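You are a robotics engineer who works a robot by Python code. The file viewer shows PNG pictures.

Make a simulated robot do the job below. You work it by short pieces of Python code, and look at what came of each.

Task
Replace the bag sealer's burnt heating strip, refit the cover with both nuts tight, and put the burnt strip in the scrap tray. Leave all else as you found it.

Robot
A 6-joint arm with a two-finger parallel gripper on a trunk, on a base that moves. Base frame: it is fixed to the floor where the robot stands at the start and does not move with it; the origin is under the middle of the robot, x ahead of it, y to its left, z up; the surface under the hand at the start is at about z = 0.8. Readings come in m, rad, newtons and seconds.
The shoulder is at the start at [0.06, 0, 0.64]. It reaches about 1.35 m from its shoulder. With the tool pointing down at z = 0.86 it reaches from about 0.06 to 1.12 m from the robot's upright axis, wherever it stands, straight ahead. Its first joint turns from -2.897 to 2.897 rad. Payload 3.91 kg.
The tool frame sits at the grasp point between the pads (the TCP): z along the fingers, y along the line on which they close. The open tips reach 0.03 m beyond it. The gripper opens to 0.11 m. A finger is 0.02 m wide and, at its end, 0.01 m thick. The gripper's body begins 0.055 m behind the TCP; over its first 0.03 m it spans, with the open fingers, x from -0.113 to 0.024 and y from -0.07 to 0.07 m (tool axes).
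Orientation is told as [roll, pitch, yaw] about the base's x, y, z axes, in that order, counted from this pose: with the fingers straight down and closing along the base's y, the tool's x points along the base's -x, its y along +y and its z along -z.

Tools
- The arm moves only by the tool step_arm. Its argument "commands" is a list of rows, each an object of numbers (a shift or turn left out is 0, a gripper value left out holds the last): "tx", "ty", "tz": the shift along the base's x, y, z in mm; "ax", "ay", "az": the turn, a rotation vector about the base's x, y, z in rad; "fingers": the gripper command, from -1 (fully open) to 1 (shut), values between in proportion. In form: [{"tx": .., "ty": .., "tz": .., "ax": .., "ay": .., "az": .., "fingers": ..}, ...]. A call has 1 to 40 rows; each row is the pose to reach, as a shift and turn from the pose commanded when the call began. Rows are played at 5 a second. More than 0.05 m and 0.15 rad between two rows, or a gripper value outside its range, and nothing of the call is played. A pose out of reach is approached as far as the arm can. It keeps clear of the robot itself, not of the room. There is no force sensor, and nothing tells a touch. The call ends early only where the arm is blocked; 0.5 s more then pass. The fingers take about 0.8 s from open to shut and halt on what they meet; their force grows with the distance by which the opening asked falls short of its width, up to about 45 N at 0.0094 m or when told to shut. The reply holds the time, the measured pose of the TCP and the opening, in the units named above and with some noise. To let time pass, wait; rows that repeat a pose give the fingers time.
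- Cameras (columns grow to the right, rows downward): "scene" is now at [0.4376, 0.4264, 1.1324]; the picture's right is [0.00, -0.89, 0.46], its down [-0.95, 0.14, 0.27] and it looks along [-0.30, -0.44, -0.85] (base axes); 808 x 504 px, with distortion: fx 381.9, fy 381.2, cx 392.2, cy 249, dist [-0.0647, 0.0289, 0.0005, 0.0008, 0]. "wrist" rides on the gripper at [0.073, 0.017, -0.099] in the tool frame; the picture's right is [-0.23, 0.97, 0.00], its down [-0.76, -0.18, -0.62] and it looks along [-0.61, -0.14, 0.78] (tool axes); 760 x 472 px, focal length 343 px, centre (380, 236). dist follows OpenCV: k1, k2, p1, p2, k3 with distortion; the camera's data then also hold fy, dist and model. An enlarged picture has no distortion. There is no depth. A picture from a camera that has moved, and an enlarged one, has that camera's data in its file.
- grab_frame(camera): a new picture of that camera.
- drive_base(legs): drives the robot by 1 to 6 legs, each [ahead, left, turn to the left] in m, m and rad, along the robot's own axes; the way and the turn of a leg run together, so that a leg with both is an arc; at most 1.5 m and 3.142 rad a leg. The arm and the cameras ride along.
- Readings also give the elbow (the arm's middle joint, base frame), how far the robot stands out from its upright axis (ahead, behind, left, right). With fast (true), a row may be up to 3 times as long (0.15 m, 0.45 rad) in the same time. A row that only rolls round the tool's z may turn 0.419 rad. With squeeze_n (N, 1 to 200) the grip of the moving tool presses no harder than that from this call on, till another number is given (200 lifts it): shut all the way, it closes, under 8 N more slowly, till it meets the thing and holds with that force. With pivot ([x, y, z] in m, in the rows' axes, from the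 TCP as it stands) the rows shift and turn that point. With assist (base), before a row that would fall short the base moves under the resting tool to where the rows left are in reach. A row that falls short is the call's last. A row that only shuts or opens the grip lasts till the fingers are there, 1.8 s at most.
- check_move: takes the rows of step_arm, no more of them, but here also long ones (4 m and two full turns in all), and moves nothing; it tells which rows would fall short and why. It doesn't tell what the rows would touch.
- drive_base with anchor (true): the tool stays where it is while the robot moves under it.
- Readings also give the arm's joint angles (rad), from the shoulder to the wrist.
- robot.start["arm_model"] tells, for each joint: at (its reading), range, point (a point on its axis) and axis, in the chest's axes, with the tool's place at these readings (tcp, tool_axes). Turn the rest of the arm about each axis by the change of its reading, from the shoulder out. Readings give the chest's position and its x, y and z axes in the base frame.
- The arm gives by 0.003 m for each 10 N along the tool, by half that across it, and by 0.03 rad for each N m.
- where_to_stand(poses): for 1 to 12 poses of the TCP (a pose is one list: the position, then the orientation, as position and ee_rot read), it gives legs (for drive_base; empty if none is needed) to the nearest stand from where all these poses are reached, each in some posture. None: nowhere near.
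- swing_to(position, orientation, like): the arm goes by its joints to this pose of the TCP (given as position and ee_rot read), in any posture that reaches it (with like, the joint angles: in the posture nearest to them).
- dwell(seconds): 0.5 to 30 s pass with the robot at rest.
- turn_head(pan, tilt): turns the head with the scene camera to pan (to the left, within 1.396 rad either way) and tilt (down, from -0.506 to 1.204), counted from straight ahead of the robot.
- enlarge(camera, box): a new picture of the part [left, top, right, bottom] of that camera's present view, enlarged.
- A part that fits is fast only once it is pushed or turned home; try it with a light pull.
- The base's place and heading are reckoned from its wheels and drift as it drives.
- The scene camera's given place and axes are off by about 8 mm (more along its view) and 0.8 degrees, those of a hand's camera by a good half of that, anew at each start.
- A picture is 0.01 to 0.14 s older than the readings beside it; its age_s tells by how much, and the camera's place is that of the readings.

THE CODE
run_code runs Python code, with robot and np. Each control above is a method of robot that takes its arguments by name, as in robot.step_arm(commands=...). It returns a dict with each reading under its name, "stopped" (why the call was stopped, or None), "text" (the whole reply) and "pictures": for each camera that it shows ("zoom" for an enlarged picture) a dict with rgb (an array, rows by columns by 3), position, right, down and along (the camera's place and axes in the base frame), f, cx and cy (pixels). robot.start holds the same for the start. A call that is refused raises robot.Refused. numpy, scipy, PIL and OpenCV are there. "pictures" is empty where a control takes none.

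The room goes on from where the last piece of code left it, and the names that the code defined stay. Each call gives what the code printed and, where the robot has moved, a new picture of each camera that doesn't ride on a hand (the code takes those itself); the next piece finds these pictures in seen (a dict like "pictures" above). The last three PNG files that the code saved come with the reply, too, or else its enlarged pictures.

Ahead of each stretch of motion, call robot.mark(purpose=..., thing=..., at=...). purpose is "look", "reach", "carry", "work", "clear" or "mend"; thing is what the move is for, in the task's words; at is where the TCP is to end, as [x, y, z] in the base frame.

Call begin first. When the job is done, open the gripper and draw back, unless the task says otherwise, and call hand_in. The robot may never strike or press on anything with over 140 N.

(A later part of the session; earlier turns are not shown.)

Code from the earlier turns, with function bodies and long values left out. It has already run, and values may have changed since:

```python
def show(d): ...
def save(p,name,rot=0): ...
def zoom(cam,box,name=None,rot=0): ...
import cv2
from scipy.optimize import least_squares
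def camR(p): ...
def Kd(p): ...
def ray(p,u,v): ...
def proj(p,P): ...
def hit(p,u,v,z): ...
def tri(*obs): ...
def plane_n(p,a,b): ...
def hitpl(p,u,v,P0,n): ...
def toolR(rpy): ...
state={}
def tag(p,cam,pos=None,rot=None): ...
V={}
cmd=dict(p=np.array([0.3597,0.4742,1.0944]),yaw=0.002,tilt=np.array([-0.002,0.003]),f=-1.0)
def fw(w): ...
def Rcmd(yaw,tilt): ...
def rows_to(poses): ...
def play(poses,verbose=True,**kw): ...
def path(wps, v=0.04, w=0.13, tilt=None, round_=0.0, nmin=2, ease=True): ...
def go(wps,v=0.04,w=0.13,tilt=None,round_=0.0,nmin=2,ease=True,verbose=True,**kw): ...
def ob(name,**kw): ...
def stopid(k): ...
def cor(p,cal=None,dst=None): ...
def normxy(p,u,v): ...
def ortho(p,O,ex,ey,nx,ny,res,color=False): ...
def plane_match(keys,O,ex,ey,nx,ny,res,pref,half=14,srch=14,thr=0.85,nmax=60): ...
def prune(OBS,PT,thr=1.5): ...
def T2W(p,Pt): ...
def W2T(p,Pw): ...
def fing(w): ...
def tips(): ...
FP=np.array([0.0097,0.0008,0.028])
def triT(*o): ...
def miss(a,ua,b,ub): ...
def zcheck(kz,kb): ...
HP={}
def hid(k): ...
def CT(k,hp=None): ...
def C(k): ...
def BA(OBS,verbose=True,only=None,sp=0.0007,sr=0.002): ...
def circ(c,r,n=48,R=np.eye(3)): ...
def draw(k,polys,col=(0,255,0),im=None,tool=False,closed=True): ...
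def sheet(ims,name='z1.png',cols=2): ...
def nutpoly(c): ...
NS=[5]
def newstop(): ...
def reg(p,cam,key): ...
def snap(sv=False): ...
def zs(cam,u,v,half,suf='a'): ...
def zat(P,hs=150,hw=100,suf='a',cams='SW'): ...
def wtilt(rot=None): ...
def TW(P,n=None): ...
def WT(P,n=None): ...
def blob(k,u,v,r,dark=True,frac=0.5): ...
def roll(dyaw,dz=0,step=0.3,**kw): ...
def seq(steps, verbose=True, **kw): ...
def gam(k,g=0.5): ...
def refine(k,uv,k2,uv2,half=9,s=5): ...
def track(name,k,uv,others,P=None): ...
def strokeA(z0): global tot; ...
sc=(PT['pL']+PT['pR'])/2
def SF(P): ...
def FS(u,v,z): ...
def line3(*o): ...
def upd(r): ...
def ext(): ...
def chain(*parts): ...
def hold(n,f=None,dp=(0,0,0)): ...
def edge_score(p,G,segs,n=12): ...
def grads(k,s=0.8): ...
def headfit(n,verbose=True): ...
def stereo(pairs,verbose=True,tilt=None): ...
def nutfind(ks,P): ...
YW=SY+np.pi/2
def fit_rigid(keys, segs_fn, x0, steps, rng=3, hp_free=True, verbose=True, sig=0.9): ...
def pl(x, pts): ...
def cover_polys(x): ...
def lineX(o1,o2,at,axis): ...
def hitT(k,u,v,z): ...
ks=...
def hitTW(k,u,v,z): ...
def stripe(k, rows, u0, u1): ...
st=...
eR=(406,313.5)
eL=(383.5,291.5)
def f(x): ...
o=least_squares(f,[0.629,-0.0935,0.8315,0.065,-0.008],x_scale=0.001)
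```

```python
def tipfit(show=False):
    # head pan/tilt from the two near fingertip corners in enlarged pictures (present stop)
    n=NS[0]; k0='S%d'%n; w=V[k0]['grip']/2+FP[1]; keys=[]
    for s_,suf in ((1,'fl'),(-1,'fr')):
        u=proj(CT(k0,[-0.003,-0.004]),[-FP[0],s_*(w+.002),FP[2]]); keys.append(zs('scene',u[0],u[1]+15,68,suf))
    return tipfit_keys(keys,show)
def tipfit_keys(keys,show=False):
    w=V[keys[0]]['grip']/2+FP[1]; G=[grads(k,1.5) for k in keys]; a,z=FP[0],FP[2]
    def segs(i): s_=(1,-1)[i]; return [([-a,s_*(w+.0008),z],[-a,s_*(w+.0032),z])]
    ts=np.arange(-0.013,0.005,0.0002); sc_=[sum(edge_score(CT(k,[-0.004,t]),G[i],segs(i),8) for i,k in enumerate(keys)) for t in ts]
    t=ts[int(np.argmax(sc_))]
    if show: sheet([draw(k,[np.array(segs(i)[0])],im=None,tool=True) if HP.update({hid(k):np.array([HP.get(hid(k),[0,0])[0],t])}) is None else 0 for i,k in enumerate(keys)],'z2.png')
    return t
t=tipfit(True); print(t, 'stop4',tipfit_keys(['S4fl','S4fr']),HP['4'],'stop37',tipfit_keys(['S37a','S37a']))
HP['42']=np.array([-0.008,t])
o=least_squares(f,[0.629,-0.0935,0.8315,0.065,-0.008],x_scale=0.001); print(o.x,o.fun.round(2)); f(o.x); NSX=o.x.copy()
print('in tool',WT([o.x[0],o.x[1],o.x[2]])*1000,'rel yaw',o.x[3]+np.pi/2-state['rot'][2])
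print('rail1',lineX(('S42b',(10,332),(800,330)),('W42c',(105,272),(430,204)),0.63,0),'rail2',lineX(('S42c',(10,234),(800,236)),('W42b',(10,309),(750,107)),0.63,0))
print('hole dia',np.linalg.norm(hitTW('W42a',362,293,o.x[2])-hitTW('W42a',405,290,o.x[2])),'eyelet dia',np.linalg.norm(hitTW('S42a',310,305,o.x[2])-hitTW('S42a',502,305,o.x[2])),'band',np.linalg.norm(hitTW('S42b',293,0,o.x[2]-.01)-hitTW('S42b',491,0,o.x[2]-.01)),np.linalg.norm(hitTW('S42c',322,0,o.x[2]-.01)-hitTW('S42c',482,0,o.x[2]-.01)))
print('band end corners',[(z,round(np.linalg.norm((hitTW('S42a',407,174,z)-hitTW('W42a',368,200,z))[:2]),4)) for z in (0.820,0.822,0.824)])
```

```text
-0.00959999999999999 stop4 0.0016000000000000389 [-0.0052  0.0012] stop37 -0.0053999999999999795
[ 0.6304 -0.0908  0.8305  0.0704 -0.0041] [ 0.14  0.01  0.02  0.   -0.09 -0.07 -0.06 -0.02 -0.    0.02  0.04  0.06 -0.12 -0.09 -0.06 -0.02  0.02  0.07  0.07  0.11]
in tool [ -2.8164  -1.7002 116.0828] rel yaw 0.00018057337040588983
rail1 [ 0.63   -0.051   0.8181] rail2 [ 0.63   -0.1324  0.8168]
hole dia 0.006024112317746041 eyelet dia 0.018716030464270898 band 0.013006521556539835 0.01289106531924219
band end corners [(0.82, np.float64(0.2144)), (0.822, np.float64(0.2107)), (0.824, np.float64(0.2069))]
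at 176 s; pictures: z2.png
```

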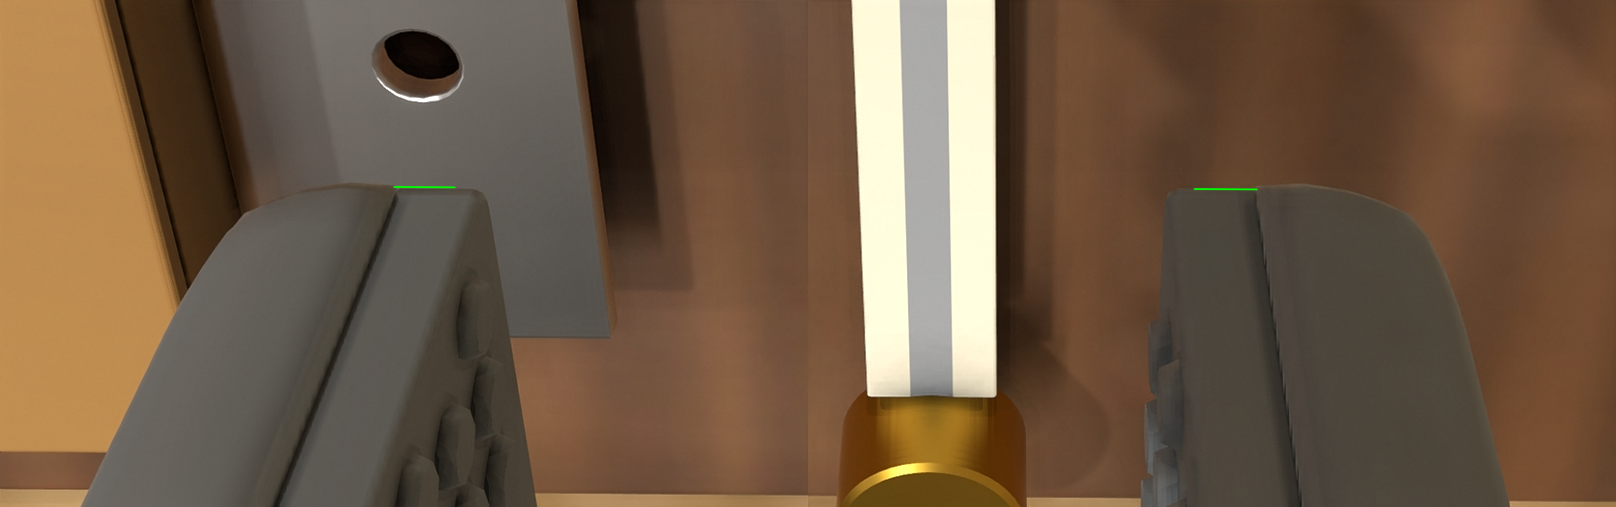

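```python
go([(0.629+0.0013,-0.0935+0.0028,0.87,None,fw(0.023)),(None,None,0.8458)],v=0.03); print(wtilt())
n=snap(); HP[str(n)]=np.array([-0.004,tipfit()]); print(HP[str(n)])
c=np.array([NSX[0],NSX[1],0.8175]); d=np.array([-np.sin(NSX[3]),np.cos(NSX[3]),0])
ks=zat(c+0.041*d,100,64,'a')+zat(c-0.046*d,100,64,'b')
sheet([V[k]['rgb'] for k in ks])
```

```text
t 177.9 pos [ 0.6333 -0.0915  0.8452] err mm [ 3.  -0.8 -0.6] rot [ 0.005 -0.002  1.64 ] cmdyaw 1.640 grip 0.0234 q [ 0.159  0.021  0.     1.965  0.     1.159 -1.799]
[0.0016 0.0051]
stop 43
[-0.004  -0.0096]
at 178 s; pictures: scene, z1.png
```

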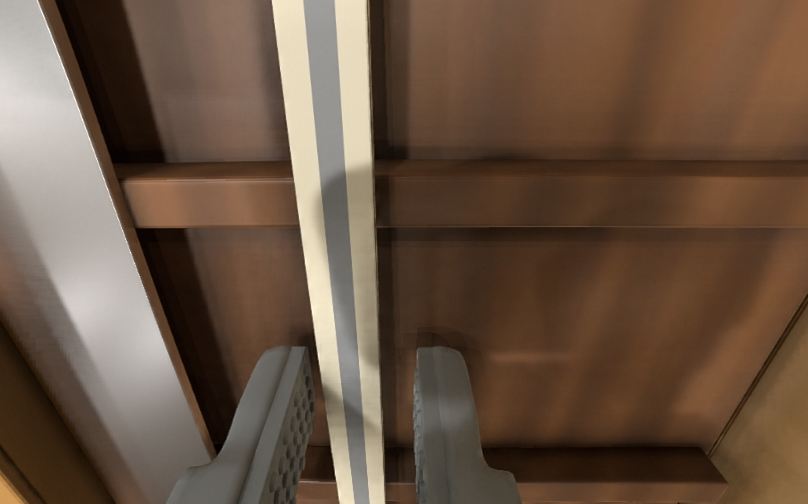

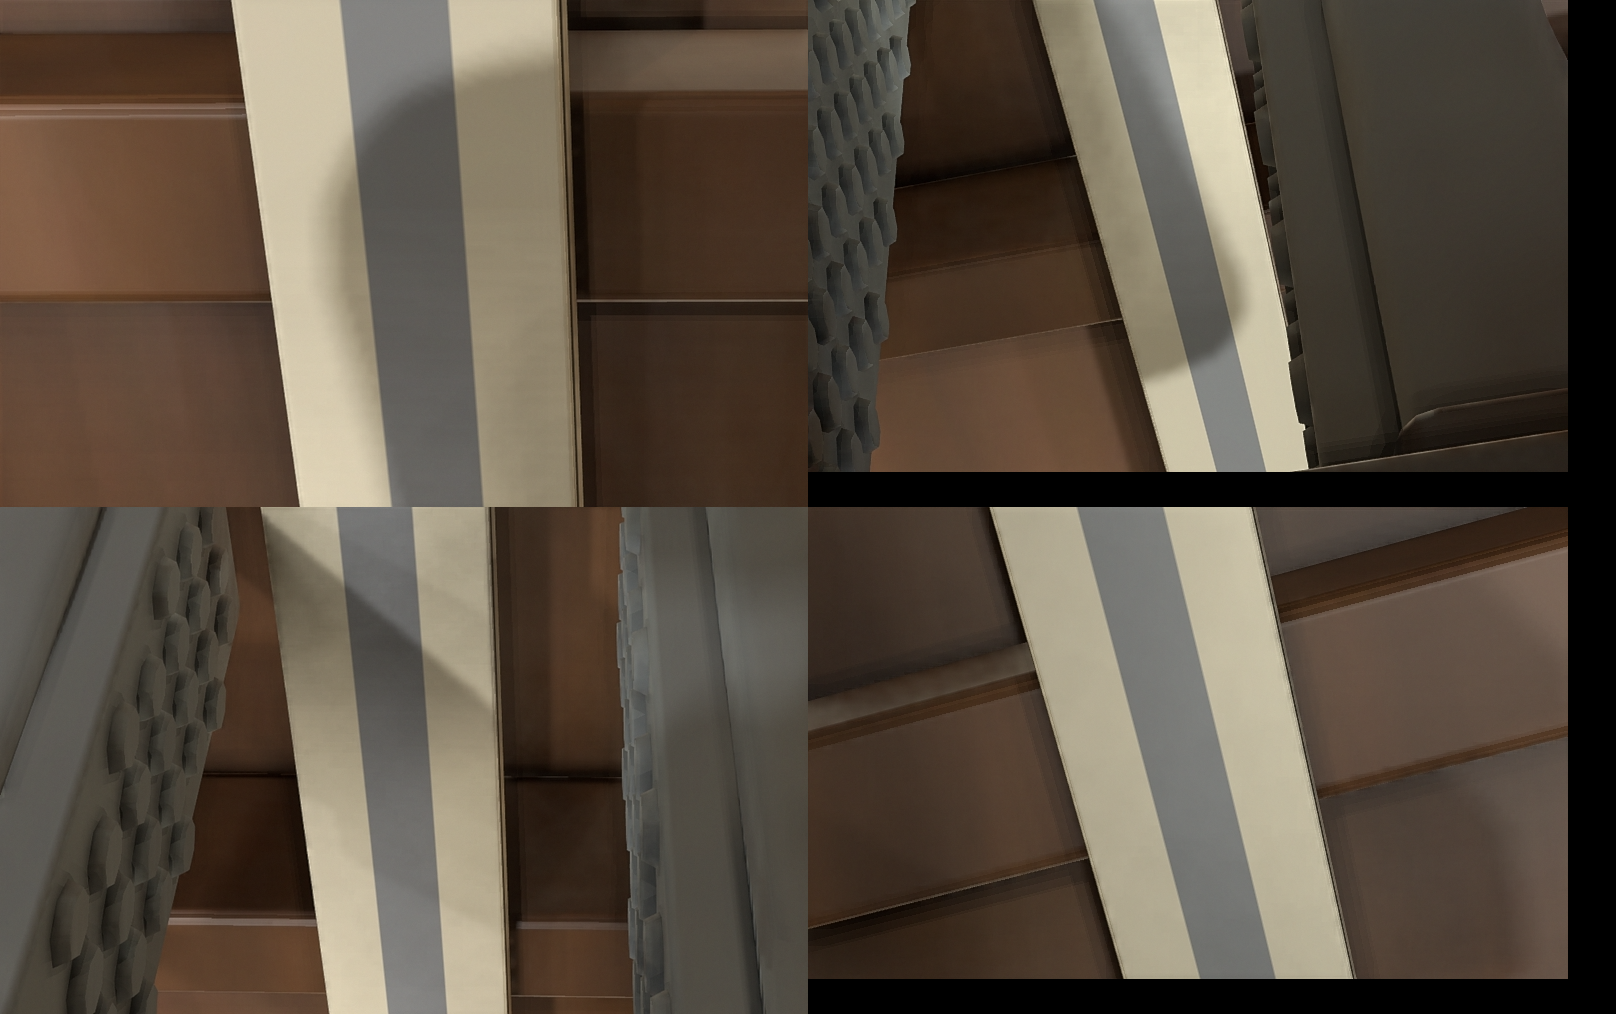

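```python
def xat(k,a,b,z):
    A=hit(CT(k),*a,z);B=hit(CT(k),*b,z); return (A[0]+(B[0]-A[0])*(0-A[1])/(B[1]-A[1]))*1000
E={42:dict(s1=('S42b',(10,333),(800,331)),s2=('S42c',(10,321),(800,323)),w2=('W42b',(10,309),(750,107)),w1=('W42c',(125,335),(505,255))),
   43:dict(s1=('S43a',(10,302),(800,301)),s2=('S43b',(180,486),(620,490)),w1=('W43a',(82,358),(316,319)),w2=('W43b',(5,419),(755,231)))}
for n,zz in ((42,(0.128,0.129,0.130)),(43,(0.027,0.028,0.029,0.030))):
    for z in zz:
        e={k:xat(*v,z) for k,v in E[n].items()}; print(n,z,{k:round(v,2) for k,v in e.items()},'S spacing %.2f W spacing %.2f width %.2f %.2f'%(e['s2']-e['s1'],e['w2']-e['w1'],e['s1']-e['w1'],e['s2']-e['w2']))
st={'S43a':stripe('S43a',[10,250,495],(395,54),(436,46)),'S43b':stripe('S43b',[10,250,495],(376,37),(417,30)),'W43a':stripe('W43a',[10,235,460],(320,31),(431,25)),'W43b':stripe('W43b',[10,235,460],(316,44),(428,38))}
for k,L in st.items(): print(k,[(hit(CT(k),u,v,0.025)*1000).round(2)[:2].tolist() for u,v,w in L])
for z in (0.024,0.025,0.026): print(z,'band w',np.linalg.norm(hit(CT('S43a'),232,0,z)-hit(CT('S43a'),562,0,z)),np.linalg.norm(hit(CT('W43b'),185,0,z)-hit(CT('W43b'),437,-62,z)))
```

```text
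42 0.128 {'s1': np.float64(-42.47), 's2': np.float64(46.63), 'w2': np.float64(38.92), 'w1': np.float64(-51.07)} S spacing 89.10 W spacing 89.99 width 8.59 7.71
42 0.129 {'s1': np.float64(-42.32), 's2': np.float64(47.33), 'w2': np.float64(38.79), 'w1': np.float64(-51.6)} S spacing 89.65 W spacing 90.39 width 9.28 8.54
42 0.13 {'s1': np.float64(-42.16), 's2': np.float64(48.03), 'w2': np.float64(38.66), 'w1': np.float64(-52.13)} S spacing 90.19 W spacing 90.78 width 9.97 9.37
43 0.027 {'s1': np.float64(-40.04), 's2': np.float64(47.78), 'w1': np.float64(-49.01), 'w2': np.float64(40.99)} S spacing 87.81 W spacing 90.00 width 8.97 6.79
43 0.028 {'s1': np.float64(-39.59), 's2': np.float64(49.62), 'w1': np.float64(-49.95), 'w2': np.float64(40.76)} S spacing 89.21 W spacing 90.72 width 10.36 8.85
43 0.029 {'s1': np.float64(-39.14), 's2': np.float64(51.46), 'w1': np.float64(-50.9), 'w2': np.float64(40.54)} S spacing 90.60 W spacing 91.44 width 11.76 10.92
43 0.03 {'s1': np.float64(-38.7), 's2': np.float64(53.3), 'w1': np.float64(-51.84), 'w2': np.float64(40.31)} S spacing 91.99 W spacing 92.16 width 13.15 12.98
S43a [[-53.72, 2.13], [-43.36, 2.1], [-30.99, 2.06]]
S43b [[-3.35, 1.98], [17.75, 1.92], [44.97, 1.84]]
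W43a [[-16.2, 2.32], [-38.98, 2.33], [-66.41, 2.33]]
W43b [[56.89, 2.3], [46.02, 2.3], [33.68, 2.3]]
0.024 band w 0.01301516137317981 0.013225528518882668
0.025 band w 0.013231978591828333 0.013334039548269339
0.026 band w 0.013448795810476854 0.013442550577656004
at 178 s; pictures: none, as the robot has not moved
```

```python
go([(cmd['p'][0]-0.0023,cmd['p'][1]-0.0001,cmd['p'][2]+0.002)],nmin=3,tilt=(0.0,-0.002)); print(wtilt())
n=snap(); HP[str(n)]=np.array([-0.004,tipfit()]); print(HP[str(n)])
ks=zat(c+0.041*d,100,64,'a')+zat(c-0.046*d,100,64,'b')
sheet([V[k]['rgb'] for k in ks])
```

```text
t 178.9 pos [ 0.6291 -0.0911  0.8481] err mm [ 1.1 -0.3  0.3] rot [-0.001  0.     1.64 ] cmdyaw 1.640 grip 0.0234 q [ 0.161  0.01   0.     1.972  0.003  1.154 -1.801]
[ 0.0001 -0.001 ]
stop 44
[-0.004  -0.0096]
at 179 s; pictures: scene, z1.png
```

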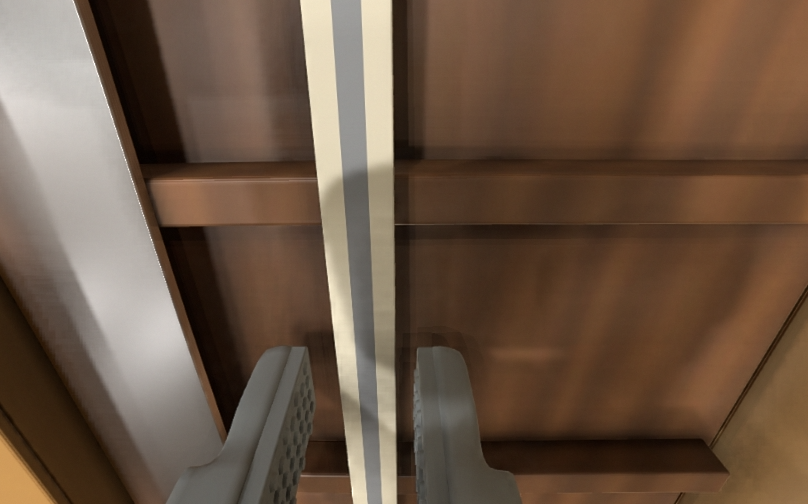

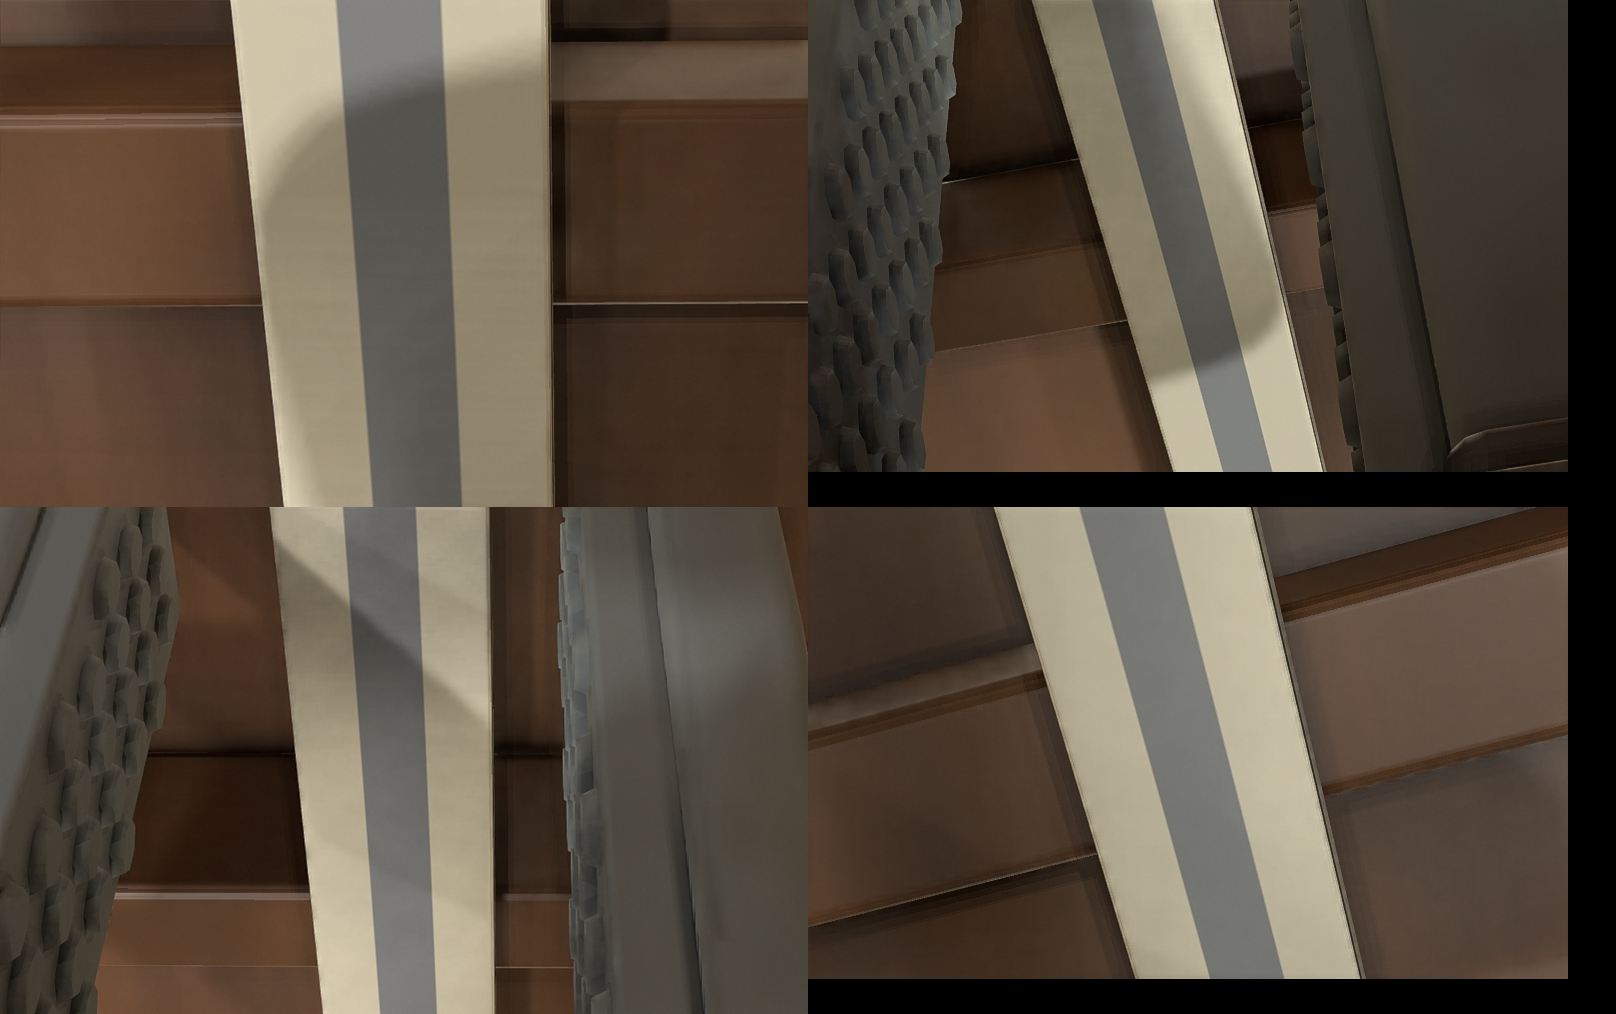

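```python
E[44]=dict(s1=('S44a',(10,306),(800,302)),s2=('S44b',(130,458),(560,461)),w1=('W44a',(130,351),(319,321)),w2=('W44b',(5,418),(755,229)))
for z in (0.029,0.030,0.031,0.032):
    e={k:xat(*v,z) for k,v in E[44].items()}; print(z,{k:round(float(v),2) for k,v in e.items()},'S spacing %.2f W spacing %.2f width %.2f %.2f'%(e['s2']-e['s1'],e['w2']-e['w1'],e['s1']-e['w1'],e['s2']-e['w2']))
st={'S44a':stripe('S44a',[10,250,495],(389,52),(417,45)),'S44b':stripe('S44b',[10,250,495],(380,36),(408,29)),'W44a':stripe('W44a',[10,235,460],(318,31),(437,25)),'W44b':stripe('W44b',[10,235,460],(317,43),(436,37))}
for k,L in st.items(): print(k,[(hit(CT(k),u,v,0.0265)*1000).round(2)[:2].tolist() for u,v,w in L])
```

```text
0.029 {'s1': -39.61, 's2': 47.63, 'w1': -47.92, 'w2': 41.78} S spacing 87.24 W spacing 89.71 width 8.32 5.85
0.03 {'s1': -39.17, 's2': 49.41, 'w1': -48.85, 'w2': 41.57} S spacing 88.58 W spacing 90.41 width 9.68 7.84
0.031 {'s1': -38.73, 's2': 51.19, 'w1': -49.77, 'w2': 41.35} S spacing 89.92 W spacing 91.12 width 11.04 9.84
0.032 {'s1': -38.29, 's2': 52.97, 'w1': -50.69, 'w2': 41.14} S spacing 91.26 W spacing 91.83 width 12.41 11.84
S44a [[-53.79, -1.4], [-43.3, -1.43], [-30.77, -1.46]]
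S44b [[-1.78, -1.54], [19.78, -1.6], [47.59, -1.67]]
W44a [[-14.72, -0.99], [-37.28, -0.98], [-64.37, -0.96]]
W44b [[57.75, -1.03], [46.78, -1.02], [34.33, -1.02]]
at 179 s; pictures: none, as the robot has not moved
```

```python
play(hold(4,1.0,(0.0004,0,0)),squeeze_n=30)
n=snap(); nN0=n
robot.mark(purpose='carry',thing='new strip onto the pins',at=[sc[0],sc[1],0.90])
ps=chain(lambda:path([(None,None,0.868)],v=0.012,ease=False),
 lambda:path([(0.60,-0.09,0.91),(0.45,-0.085,0.94),(0.32,-0.04,0.945),(0.32,0.32,0.945),(sc[0]-0.02,sc[1],0.942,YW+0.004),(sc[0],sc[1],0.94),(sc[0],sc[1],0.924)],v=0.042,round_=0.7))
print(len(ps),robot.check_move(commands=rows_to(ps))['text'])
play(ps); print(wtilt())
n=snap(True); HP[str(n)]=np.array([-0.004,tipfit()]); print(HP[str(n)])
```

```text
t 180.7 pos [ 0.6292 -0.0911  0.8482] err mm [ 0.8 -0.3  0.4] rot [ 0.    -0.002  1.64 ] cmdyaw 1.640 grip 0.0121 q [ 0.161  0.01   0.     1.972  0.003  1.157 -1.803]
stop 45
23 every row is in reach
t 186.2 pos [0.4249 0.3588 0.9267] err mm [-0.948   0.3384  2.7   ] rot [0.   0.   1.64] cmdyaw 1.646 grip 0.0121 q [-0.777 -0.129  0.     1.969  0.     1.299 -0.864]
[ 0. -0.]
stop 46
[-0.004  -0.0096]
at 186 s; pictures: scene, w.png
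```

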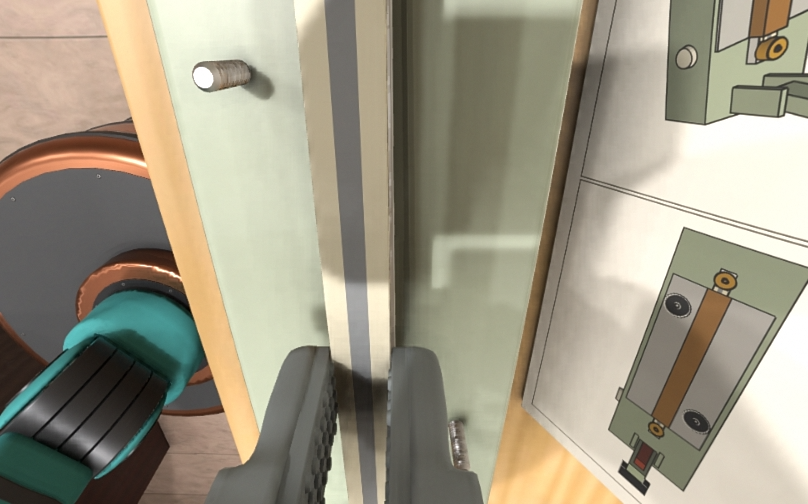

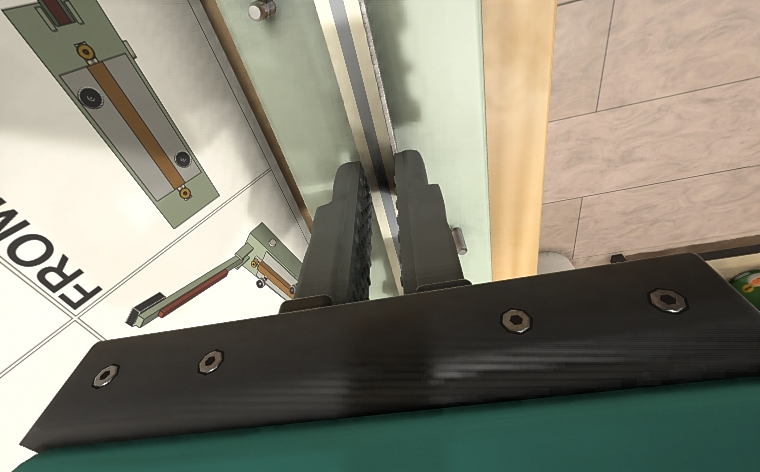

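```python
sA=FS(-0.031,0.065,0.881); sB=FS(0.031,-0.065,0.881)
kA=zat(sA,68,64,'a'); kB=zat(sB,68,64,'b'); kc=[zs('scene',345,60,90,'c'),zs('wrist',340,42,64,'c')]
sheet([V[k]['rgb'] for k in kA+kB+kc])
```

```text
at 186 s; pictures: z1.png
```

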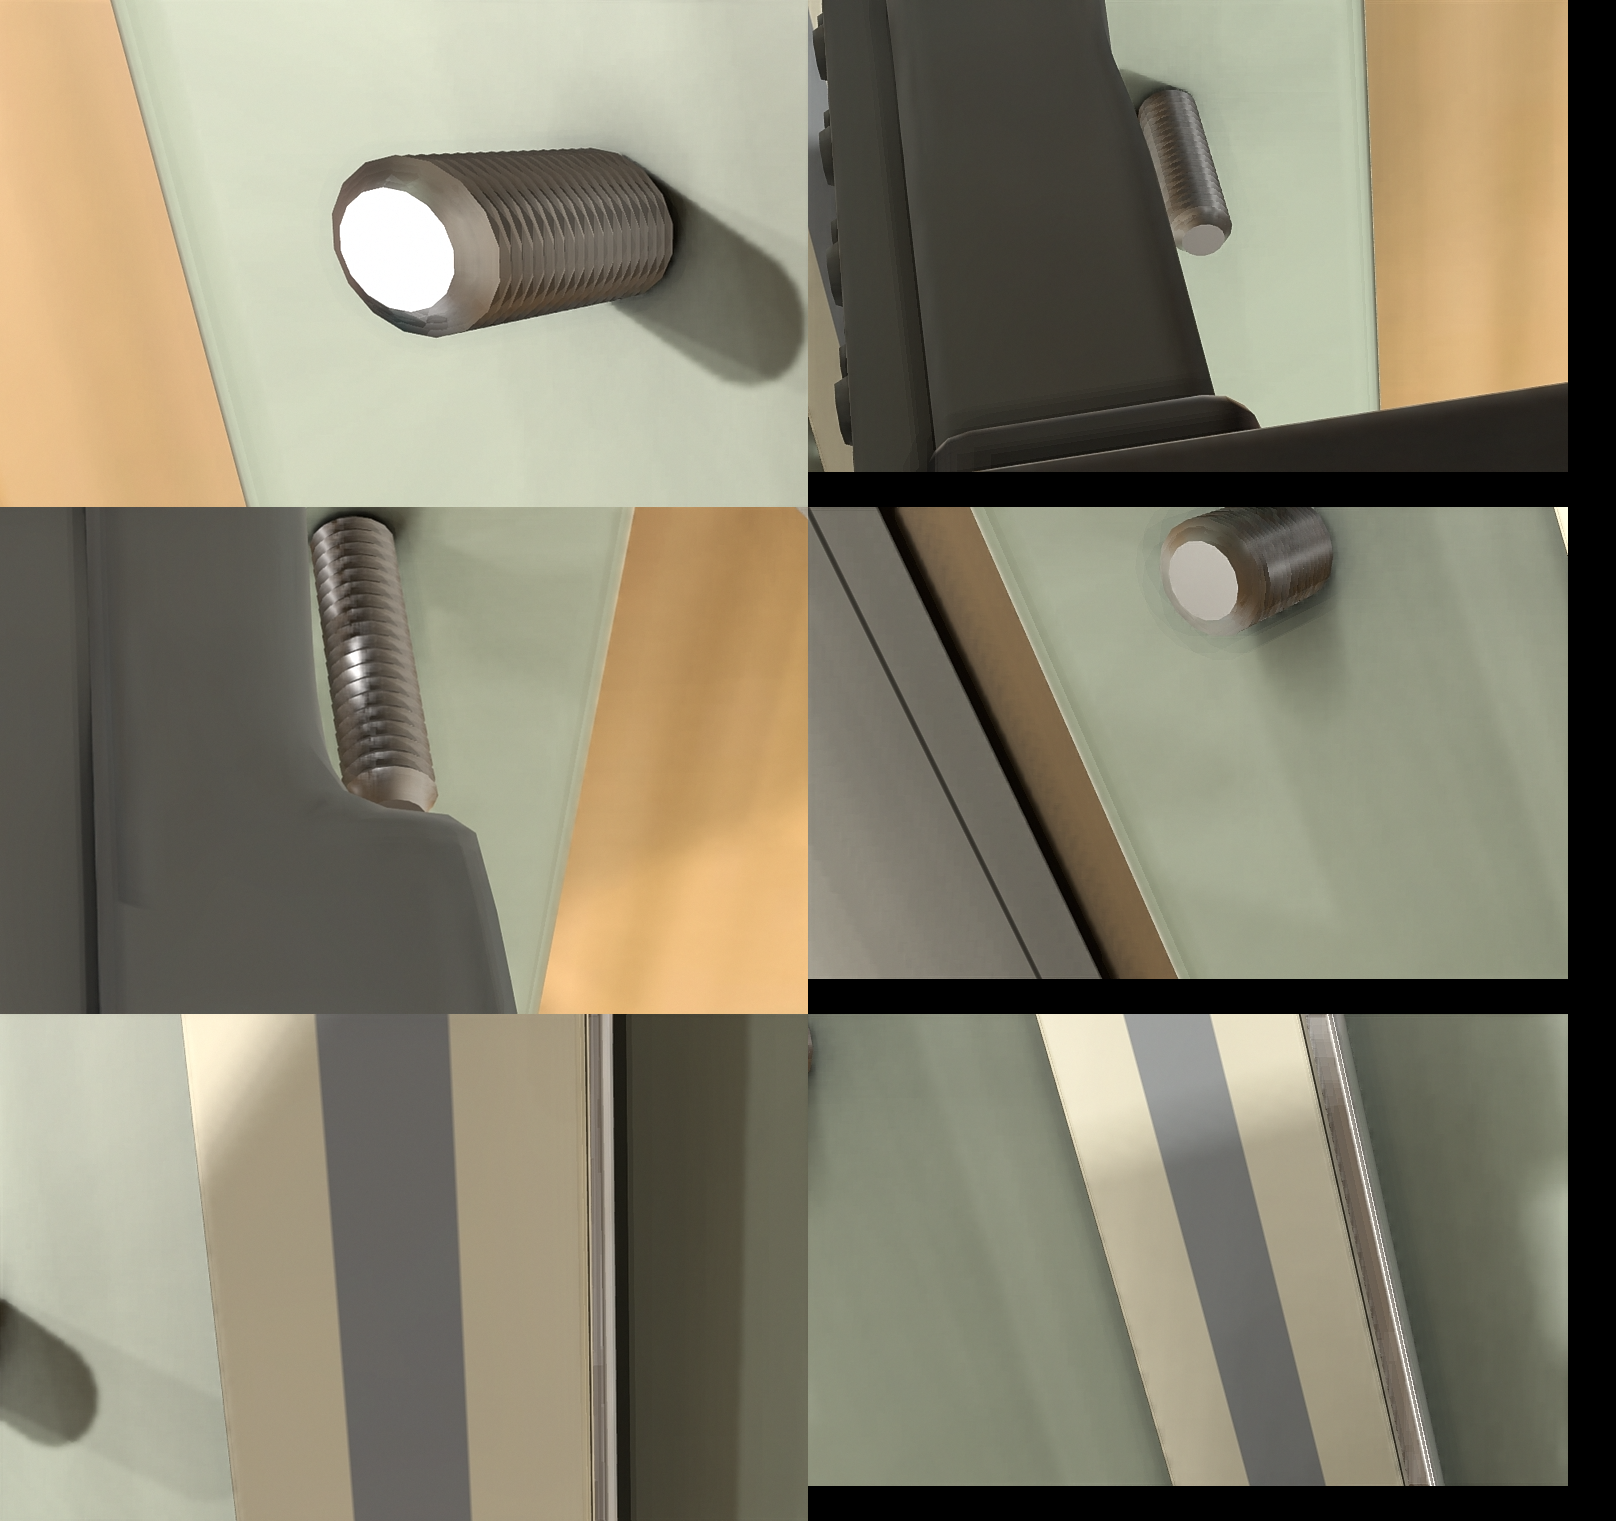

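```python
def studs(n,uSA,uWA,uWB,tilt=None,kS='a',kWA='a',kWB='b',dz=0.0):
    A=stereo([('S%d%s'%(n,kS),uSA,'W%d%s'%(n,kWA),uWA)],False,tilt=HP[str(n)][1] if tilt is None else tilt)[0]
    B=hit(CT('W%d%s'%(n,kWB)),*uWB,A[2]+dz); m=(A+B)/2; d_=B-A
    yaw=np.arctan2(d_[1],d_[0])-np.arctan2(-62,130)
    print('A',(A*1000).round(2),'B',(B*1000).round(2),'mid',(m*1000).round(2),'dist %.2f (144.03) yaw %.4f'%(np.linalg.norm(d_)*1000,yaw),'head',HP[str(n)]*1000)
    return m,yaw
m,yw=studs(46,(397,249),(396,240),(395,73))
# stop 36, burnt strip seated: its line was y=-0.37 at both ends
A=hit(CT('S36b'),183,209,0.0557);B=hit(CT('W36b'),116,66,0.0557); print('36',A*1000,B*1000,(A+B)*500,np.arctan2(*(B-A)[1::-1])-np.arctan2(-62,130),np.linalg.norm(B-A))
st={'S46c':stripe('S46c',[10,250,495],(382,66),(413,58)),'W46c':stripe('W46c',[10,235,460],(363,43),(477,38))}
for k,L in st.items(): print(k,[(hit(CT(k),u,v,0.0264)*1000).round(2)[:2].tolist() for u,v,w in L],[round(np.linalg.norm(hit(CT(k),u-w/2,v,0.0264)-hit(CT(k),u+w/2,v,0.0264))*1000,2) for u,v,w in L])
st={'S44a':stripe('S44a',[10,250,495],(389,52),(417,45)),'W44b':stripe('W44b',[10,235,460],(317,43),(436,37))}
for k,L in st.items(): print(k,[round(np.linalg.norm(hit(CT(k),u-w/2,v,0.0264)-hit(CT(k),u+w/2,v,0.0264))*1000,2) for u,v,w in L])
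for n_ in (45,46):
    for k,L in {'S%d'%n_:stripe('S%d'%n_,[8,150,300,490],(342,14),(367,6)),'W%d'%n_:stripe('W%d'%n_,[8,70,140],(337,7),(372,6))}.items(): print(k,[(hit(cor(CT(k),{'scene':np.zeros(6),'wrist':np.zeros(6)}),u,v,0.0264)*1000).round(2)[:2].tolist() for u,v,w in L],[round(w,1) for u,v,w in L])
```

```text
A [-64.83  31.37  45.46] B [ 65.54 -31.02  45.46] mid [ 0.36  0.18 45.46] dist 144.53 (144.03) yaw -0.0013 head [-8.7514 -9.6   ]
36 [-66.6303  30.2923  55.7   ] [ 63.9642 -31.0627  55.7   ] [-1.333  -0.3852 55.7   ] 0.005808354855825315 0.14428914500490528
S46c [[-74.71, 0.29], [-67.83, 0.3], [-59.88, 0.3]] [np.float64(4.3), np.float64(4.3), np.float64(4.29)]
W46c [[62.41, 0.31], [52.02, 0.29], [40.26, 0.26]] [np.float64(4.42), np.float64(4.42), np.float64(4.42)]
S44a [np.float64(4.26), np.float64(4.27), np.float64(4.27)]
W44b [np.float64(4.42), np.float64(4.41), np.float64(4.41)]
S45 [[-72.8, -0.99], [-52.47, -0.98], [-22.4, -0.95], [45.09, -0.9]] [np.float64(30.2), np.float64(26.1), np.float64(21.4), np.float64(14.9)]
W45 [[61.2, 0.24], [43.35, 0.24], [18.13, 0.18]] [np.float64(14.5), np.float64(13.0), np.float64(11.4)]
S46 [[-74.3, 0.29], [-54.05, 0.29], [-24.33, 0.31], [41.39, 0.34]] [np.float64(30.3), np.float64(26.0), np.float64(21.1), np.float64(15.0)]
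W46 [[61.19, 0.31], [43.35, 0.27], [18.13, 0.18]] [np.float64(14.7), np.float64(13.0), np.float64(11.6)]
at 186 s; pictures: none, as the robot has not moved
```

```python
def auto_studs():
    n=snap(); HP[str(n)]=np.array([-0.008,tipfit()])
    kA=zat(sA,68,64,'a'); kB=zat(sB,68,64,'b','W'); return n,kA+kB
go([(cmd['p'][0],cmd['p'][1]-0.0003,cmd['p'][2]-0.0085)],v=0.004); print(wtilt())
n,ks=auto_studs(); sheet([V[k]['rgb'] for k in ks],cols=3)
```

```text
t 187.3 pos [0.4259 0.3583 0.9177] err mm [0.052  0.1384 2.2   ] rot [0.   0.   1.64] cmdyaw 1.646 grip 0.0121 q [-0.775 -0.127  0.     1.984  0.     1.281 -0.866]
[ 0. -0.]
stop 47
at 187 s; pictures: scene
```

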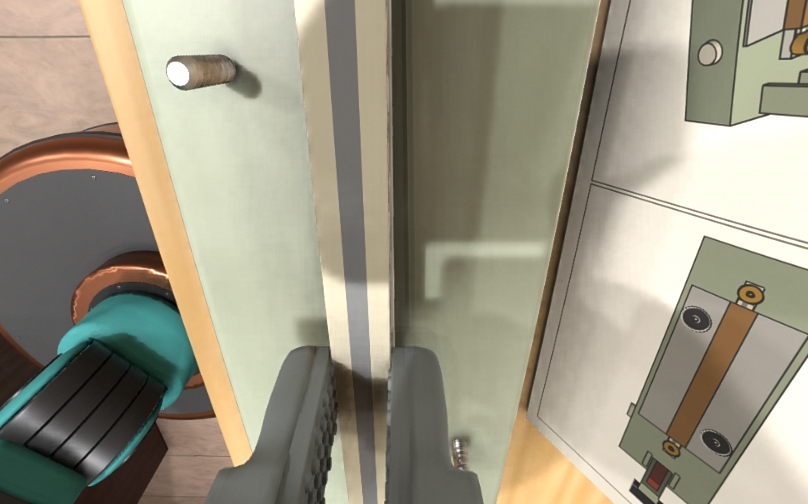

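```python
sheet([V[k]['rgb'] for k in ks],'z3.png',cols=2)
```

```text
at 187 s; pictures: z3.png
```

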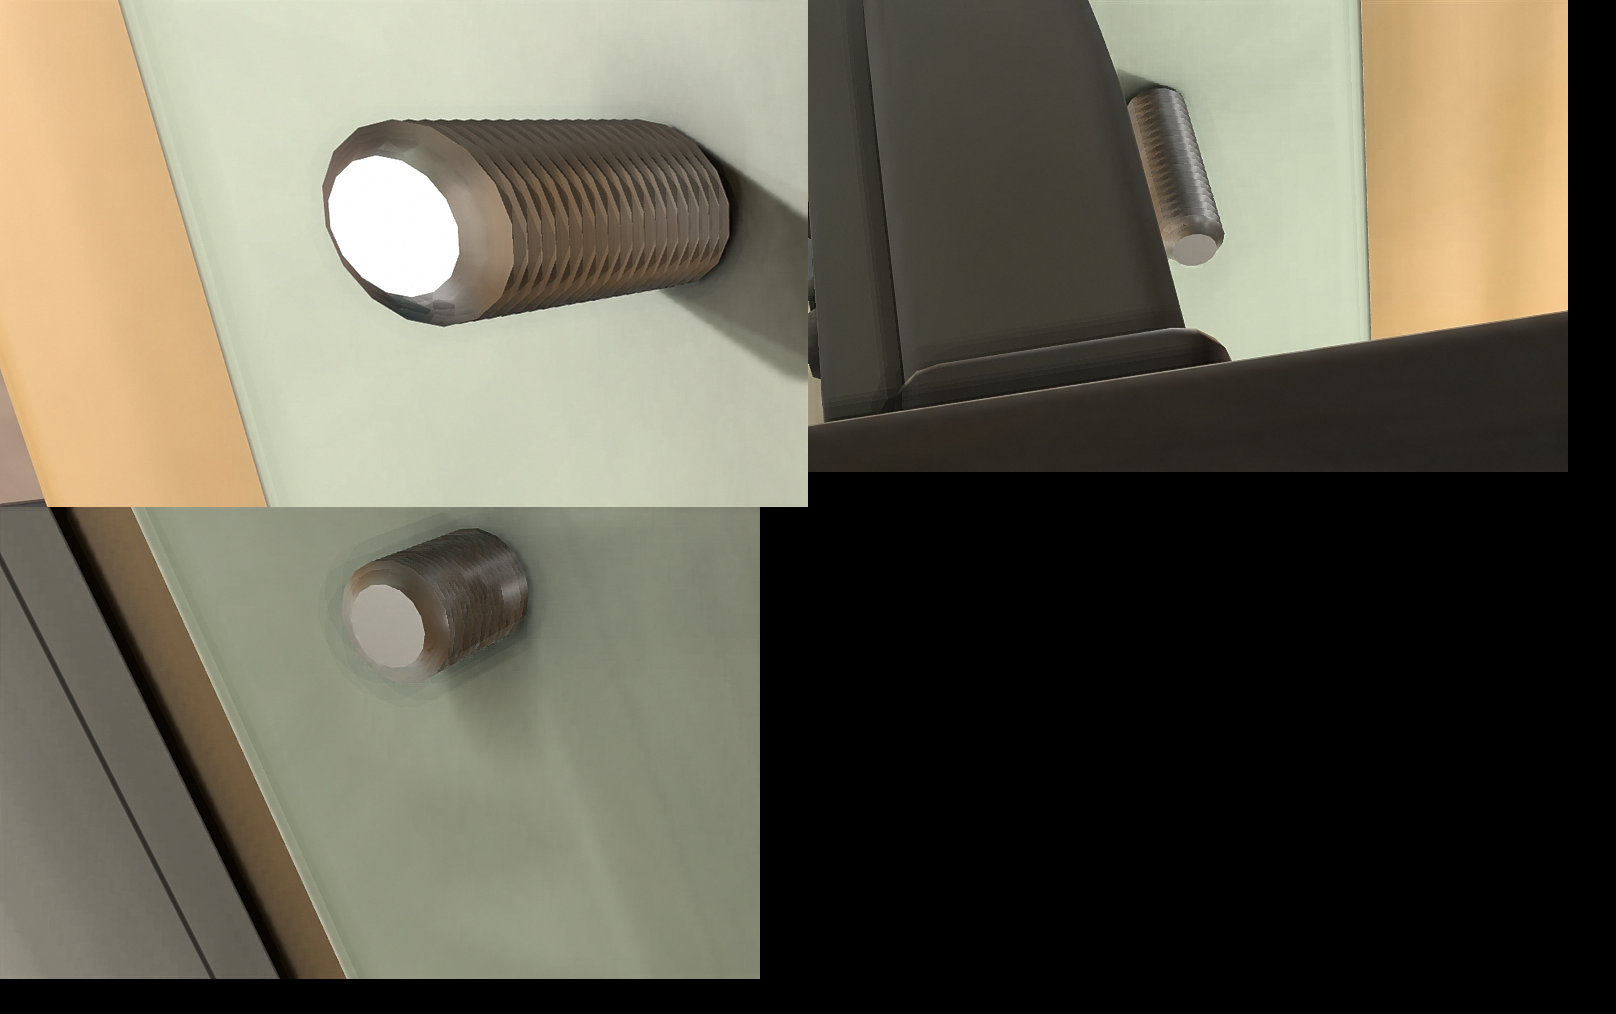

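```python
m,yw=studs(47,(393.5,226),(386,250),(387.5,119))
```

```text
A [-65.96  31.31  36.04] B [ 64.25 -30.97  36.04] mid [-0.86  0.17 36.04] dist 144.34 (144.03) yaw -0.0011 head [-9.0374 -9.6   ]
at 187 s; pictures: none, as the robot has not moved
```

```python
play(chain(lambda:hold(1,None,(0,0.0007,-0.0015)),lambda:hold(4,None,(0,0,-0.0085)))); print(wtilt())
n,ks=auto_studs()
for k,L in {'S%d'%n:stripe('S%d'%n,[8,150,300,490],(342,14),(367,6)),'W%d'%n:stripe('W%d'%n,[8,70,140],(337,7),(372,6))}.items(): print(k,[(hit(CT(k),u,v,0.0264)*1000).round(2)[:2].tolist() for u,v,w in L],[round(w,1) for u,v,w in L])
sheet([V[k]['rgb'] for k in ks]+[V['W%d'%n]['rgb']],'z3.png',cols=2)
```

```text
t 188.7 pos [0.4256 0.3599 0.9072] err mm [-0.248   1.0384  1.7   ] rot [-0.002 -0.006  1.642] cmdyaw 1.646 grip 0.0121 q [-0.777 -0.122  0.     1.998  0.003  1.26  -0.867]
[ 0.0061 -0.0016]
stop 48
S48 [[-74.3, 0.22], [-54.05, 0.21], [-24.33, 0.21], [41.39, 0.21]] [np.float64(30.3), np.float64(26.0), np.float64(21.1), np.float64(15.0)]
W48 [[61.2, 0.26], [43.35, 0.24], [18.13, 0.16]] [np.float64(14.6), np.float64(13.1), np.float64(11.6)]
at 189 s; pictures: scene, z3.png
```

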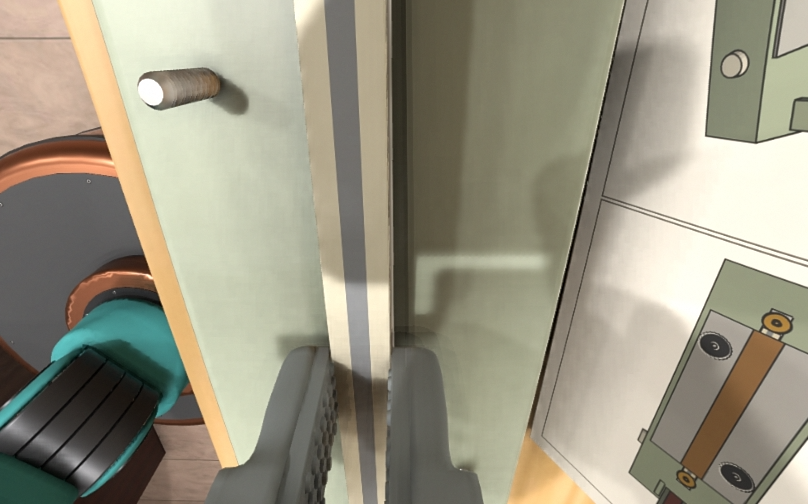

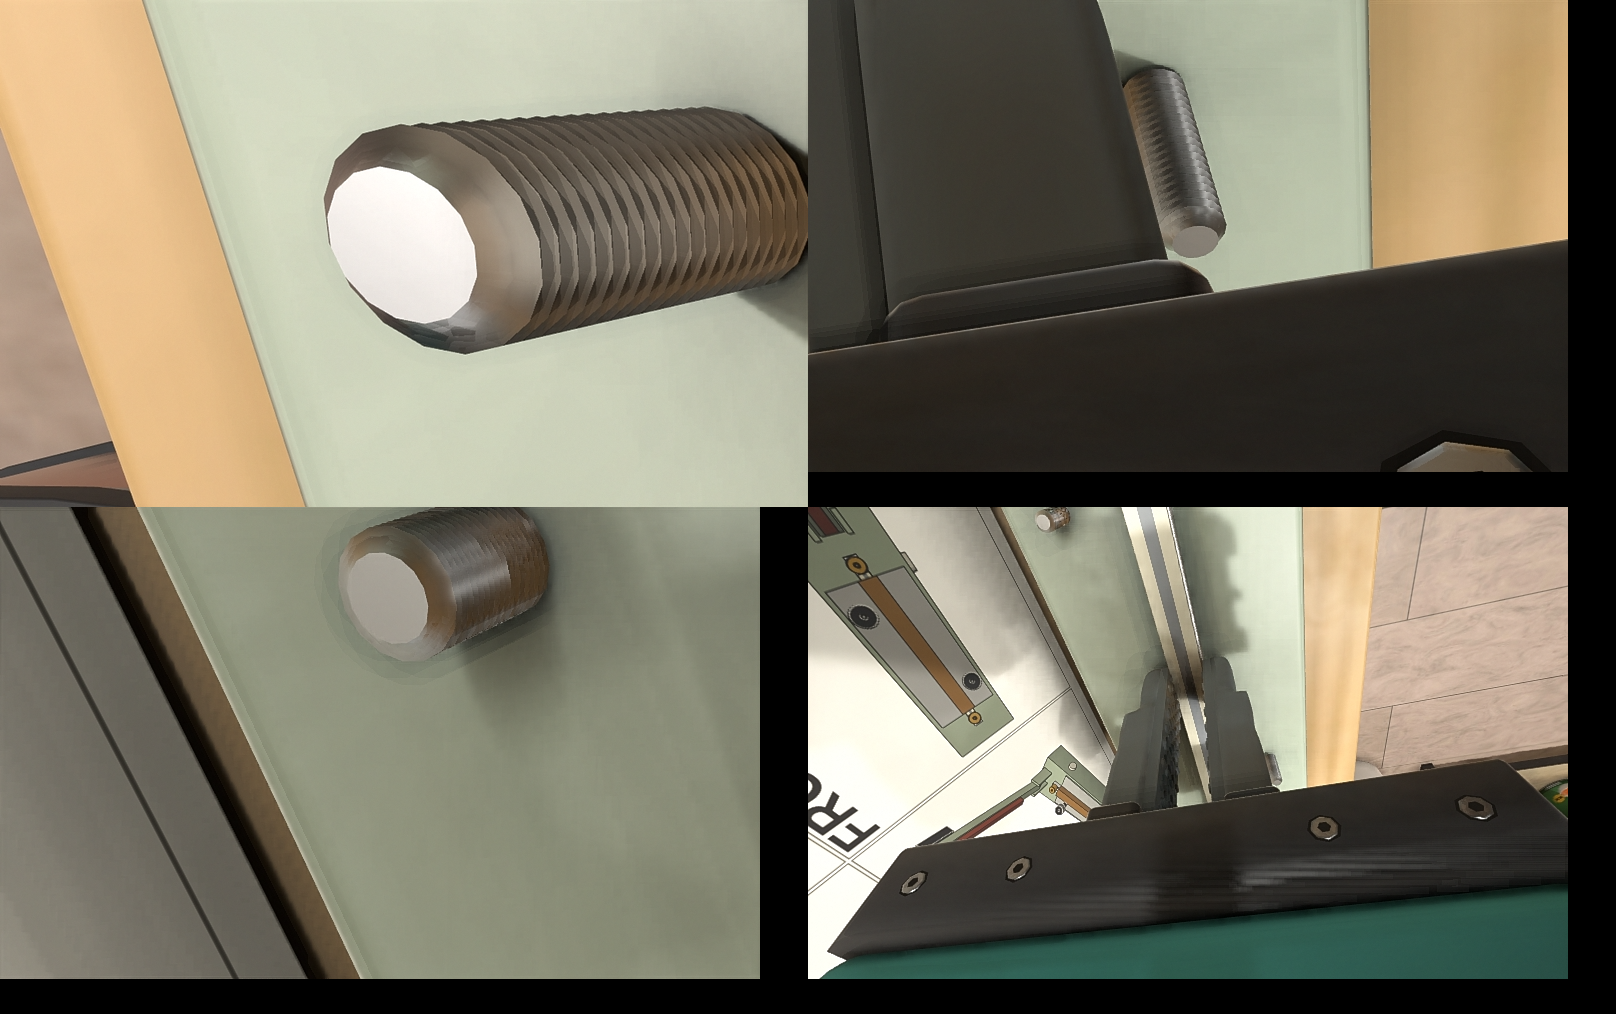

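```python
m,yw=studs(48,(402,245),(391,241),(387,91))
play(hold(4,None,(0,0,0.8955-cmd['p'][2]))+[(np.r_[cmd['p'][:2],0.8955],cmd['yaw'],cmd['tilt'],1.0)]); print(wtilt())
n,ks=auto_studs()
for k,L in {'S%d'%n:stripe('S%d'%n,[8,150,300,490],(342,14),(367,6)),'W%d'%n:stripe('W%d'%n,[8,70,140],(337,7),(372,6))}.items(): print(k,[(hit(CT(k),u,v,0.0264)*1000).round(2)[:2].tolist() for u,v,w in L],[round(w,1) for u,v,w in L])
sheet([V[k]['rgb'] for k in ks]+[V['S38']['rgb']],'z3.png',cols=2)
```

```text
A [-63.73  31.56  26.33] B [ 66.65 -30.94  26.33] mid [ 1.46  0.31 26.33] dist 144.58 (144.03) yaw -0.0020 head [-11.6759  -9.6   ]
t 189.9 pos [0.4255 0.3601 0.9007] err mm [-0.348   1.2384  5.2   ] rot [-0.002 -0.006  1.642] cmdyaw 1.646 grip 0.0121 q [-0.777 -0.119  0.     2.007  0.003  1.246 -0.867]
[ 0.0061 -0.0016]
stop 49
S49 [[-74.3, 0.25], [-54.05, 0.23], [-24.33, 0.22], [41.39, 0.22]] [np.float64(30.3), np.float64(26.0), np.float64(21.2), np.float64(14.9)]
W49 [[61.21, 0.22], [43.36, 0.21], [18.13, 0.15]] [np.float64(14.5), np.float64(13.1), np.float64(11.6)]
at 190 s; pictures: scene, z3.png
```

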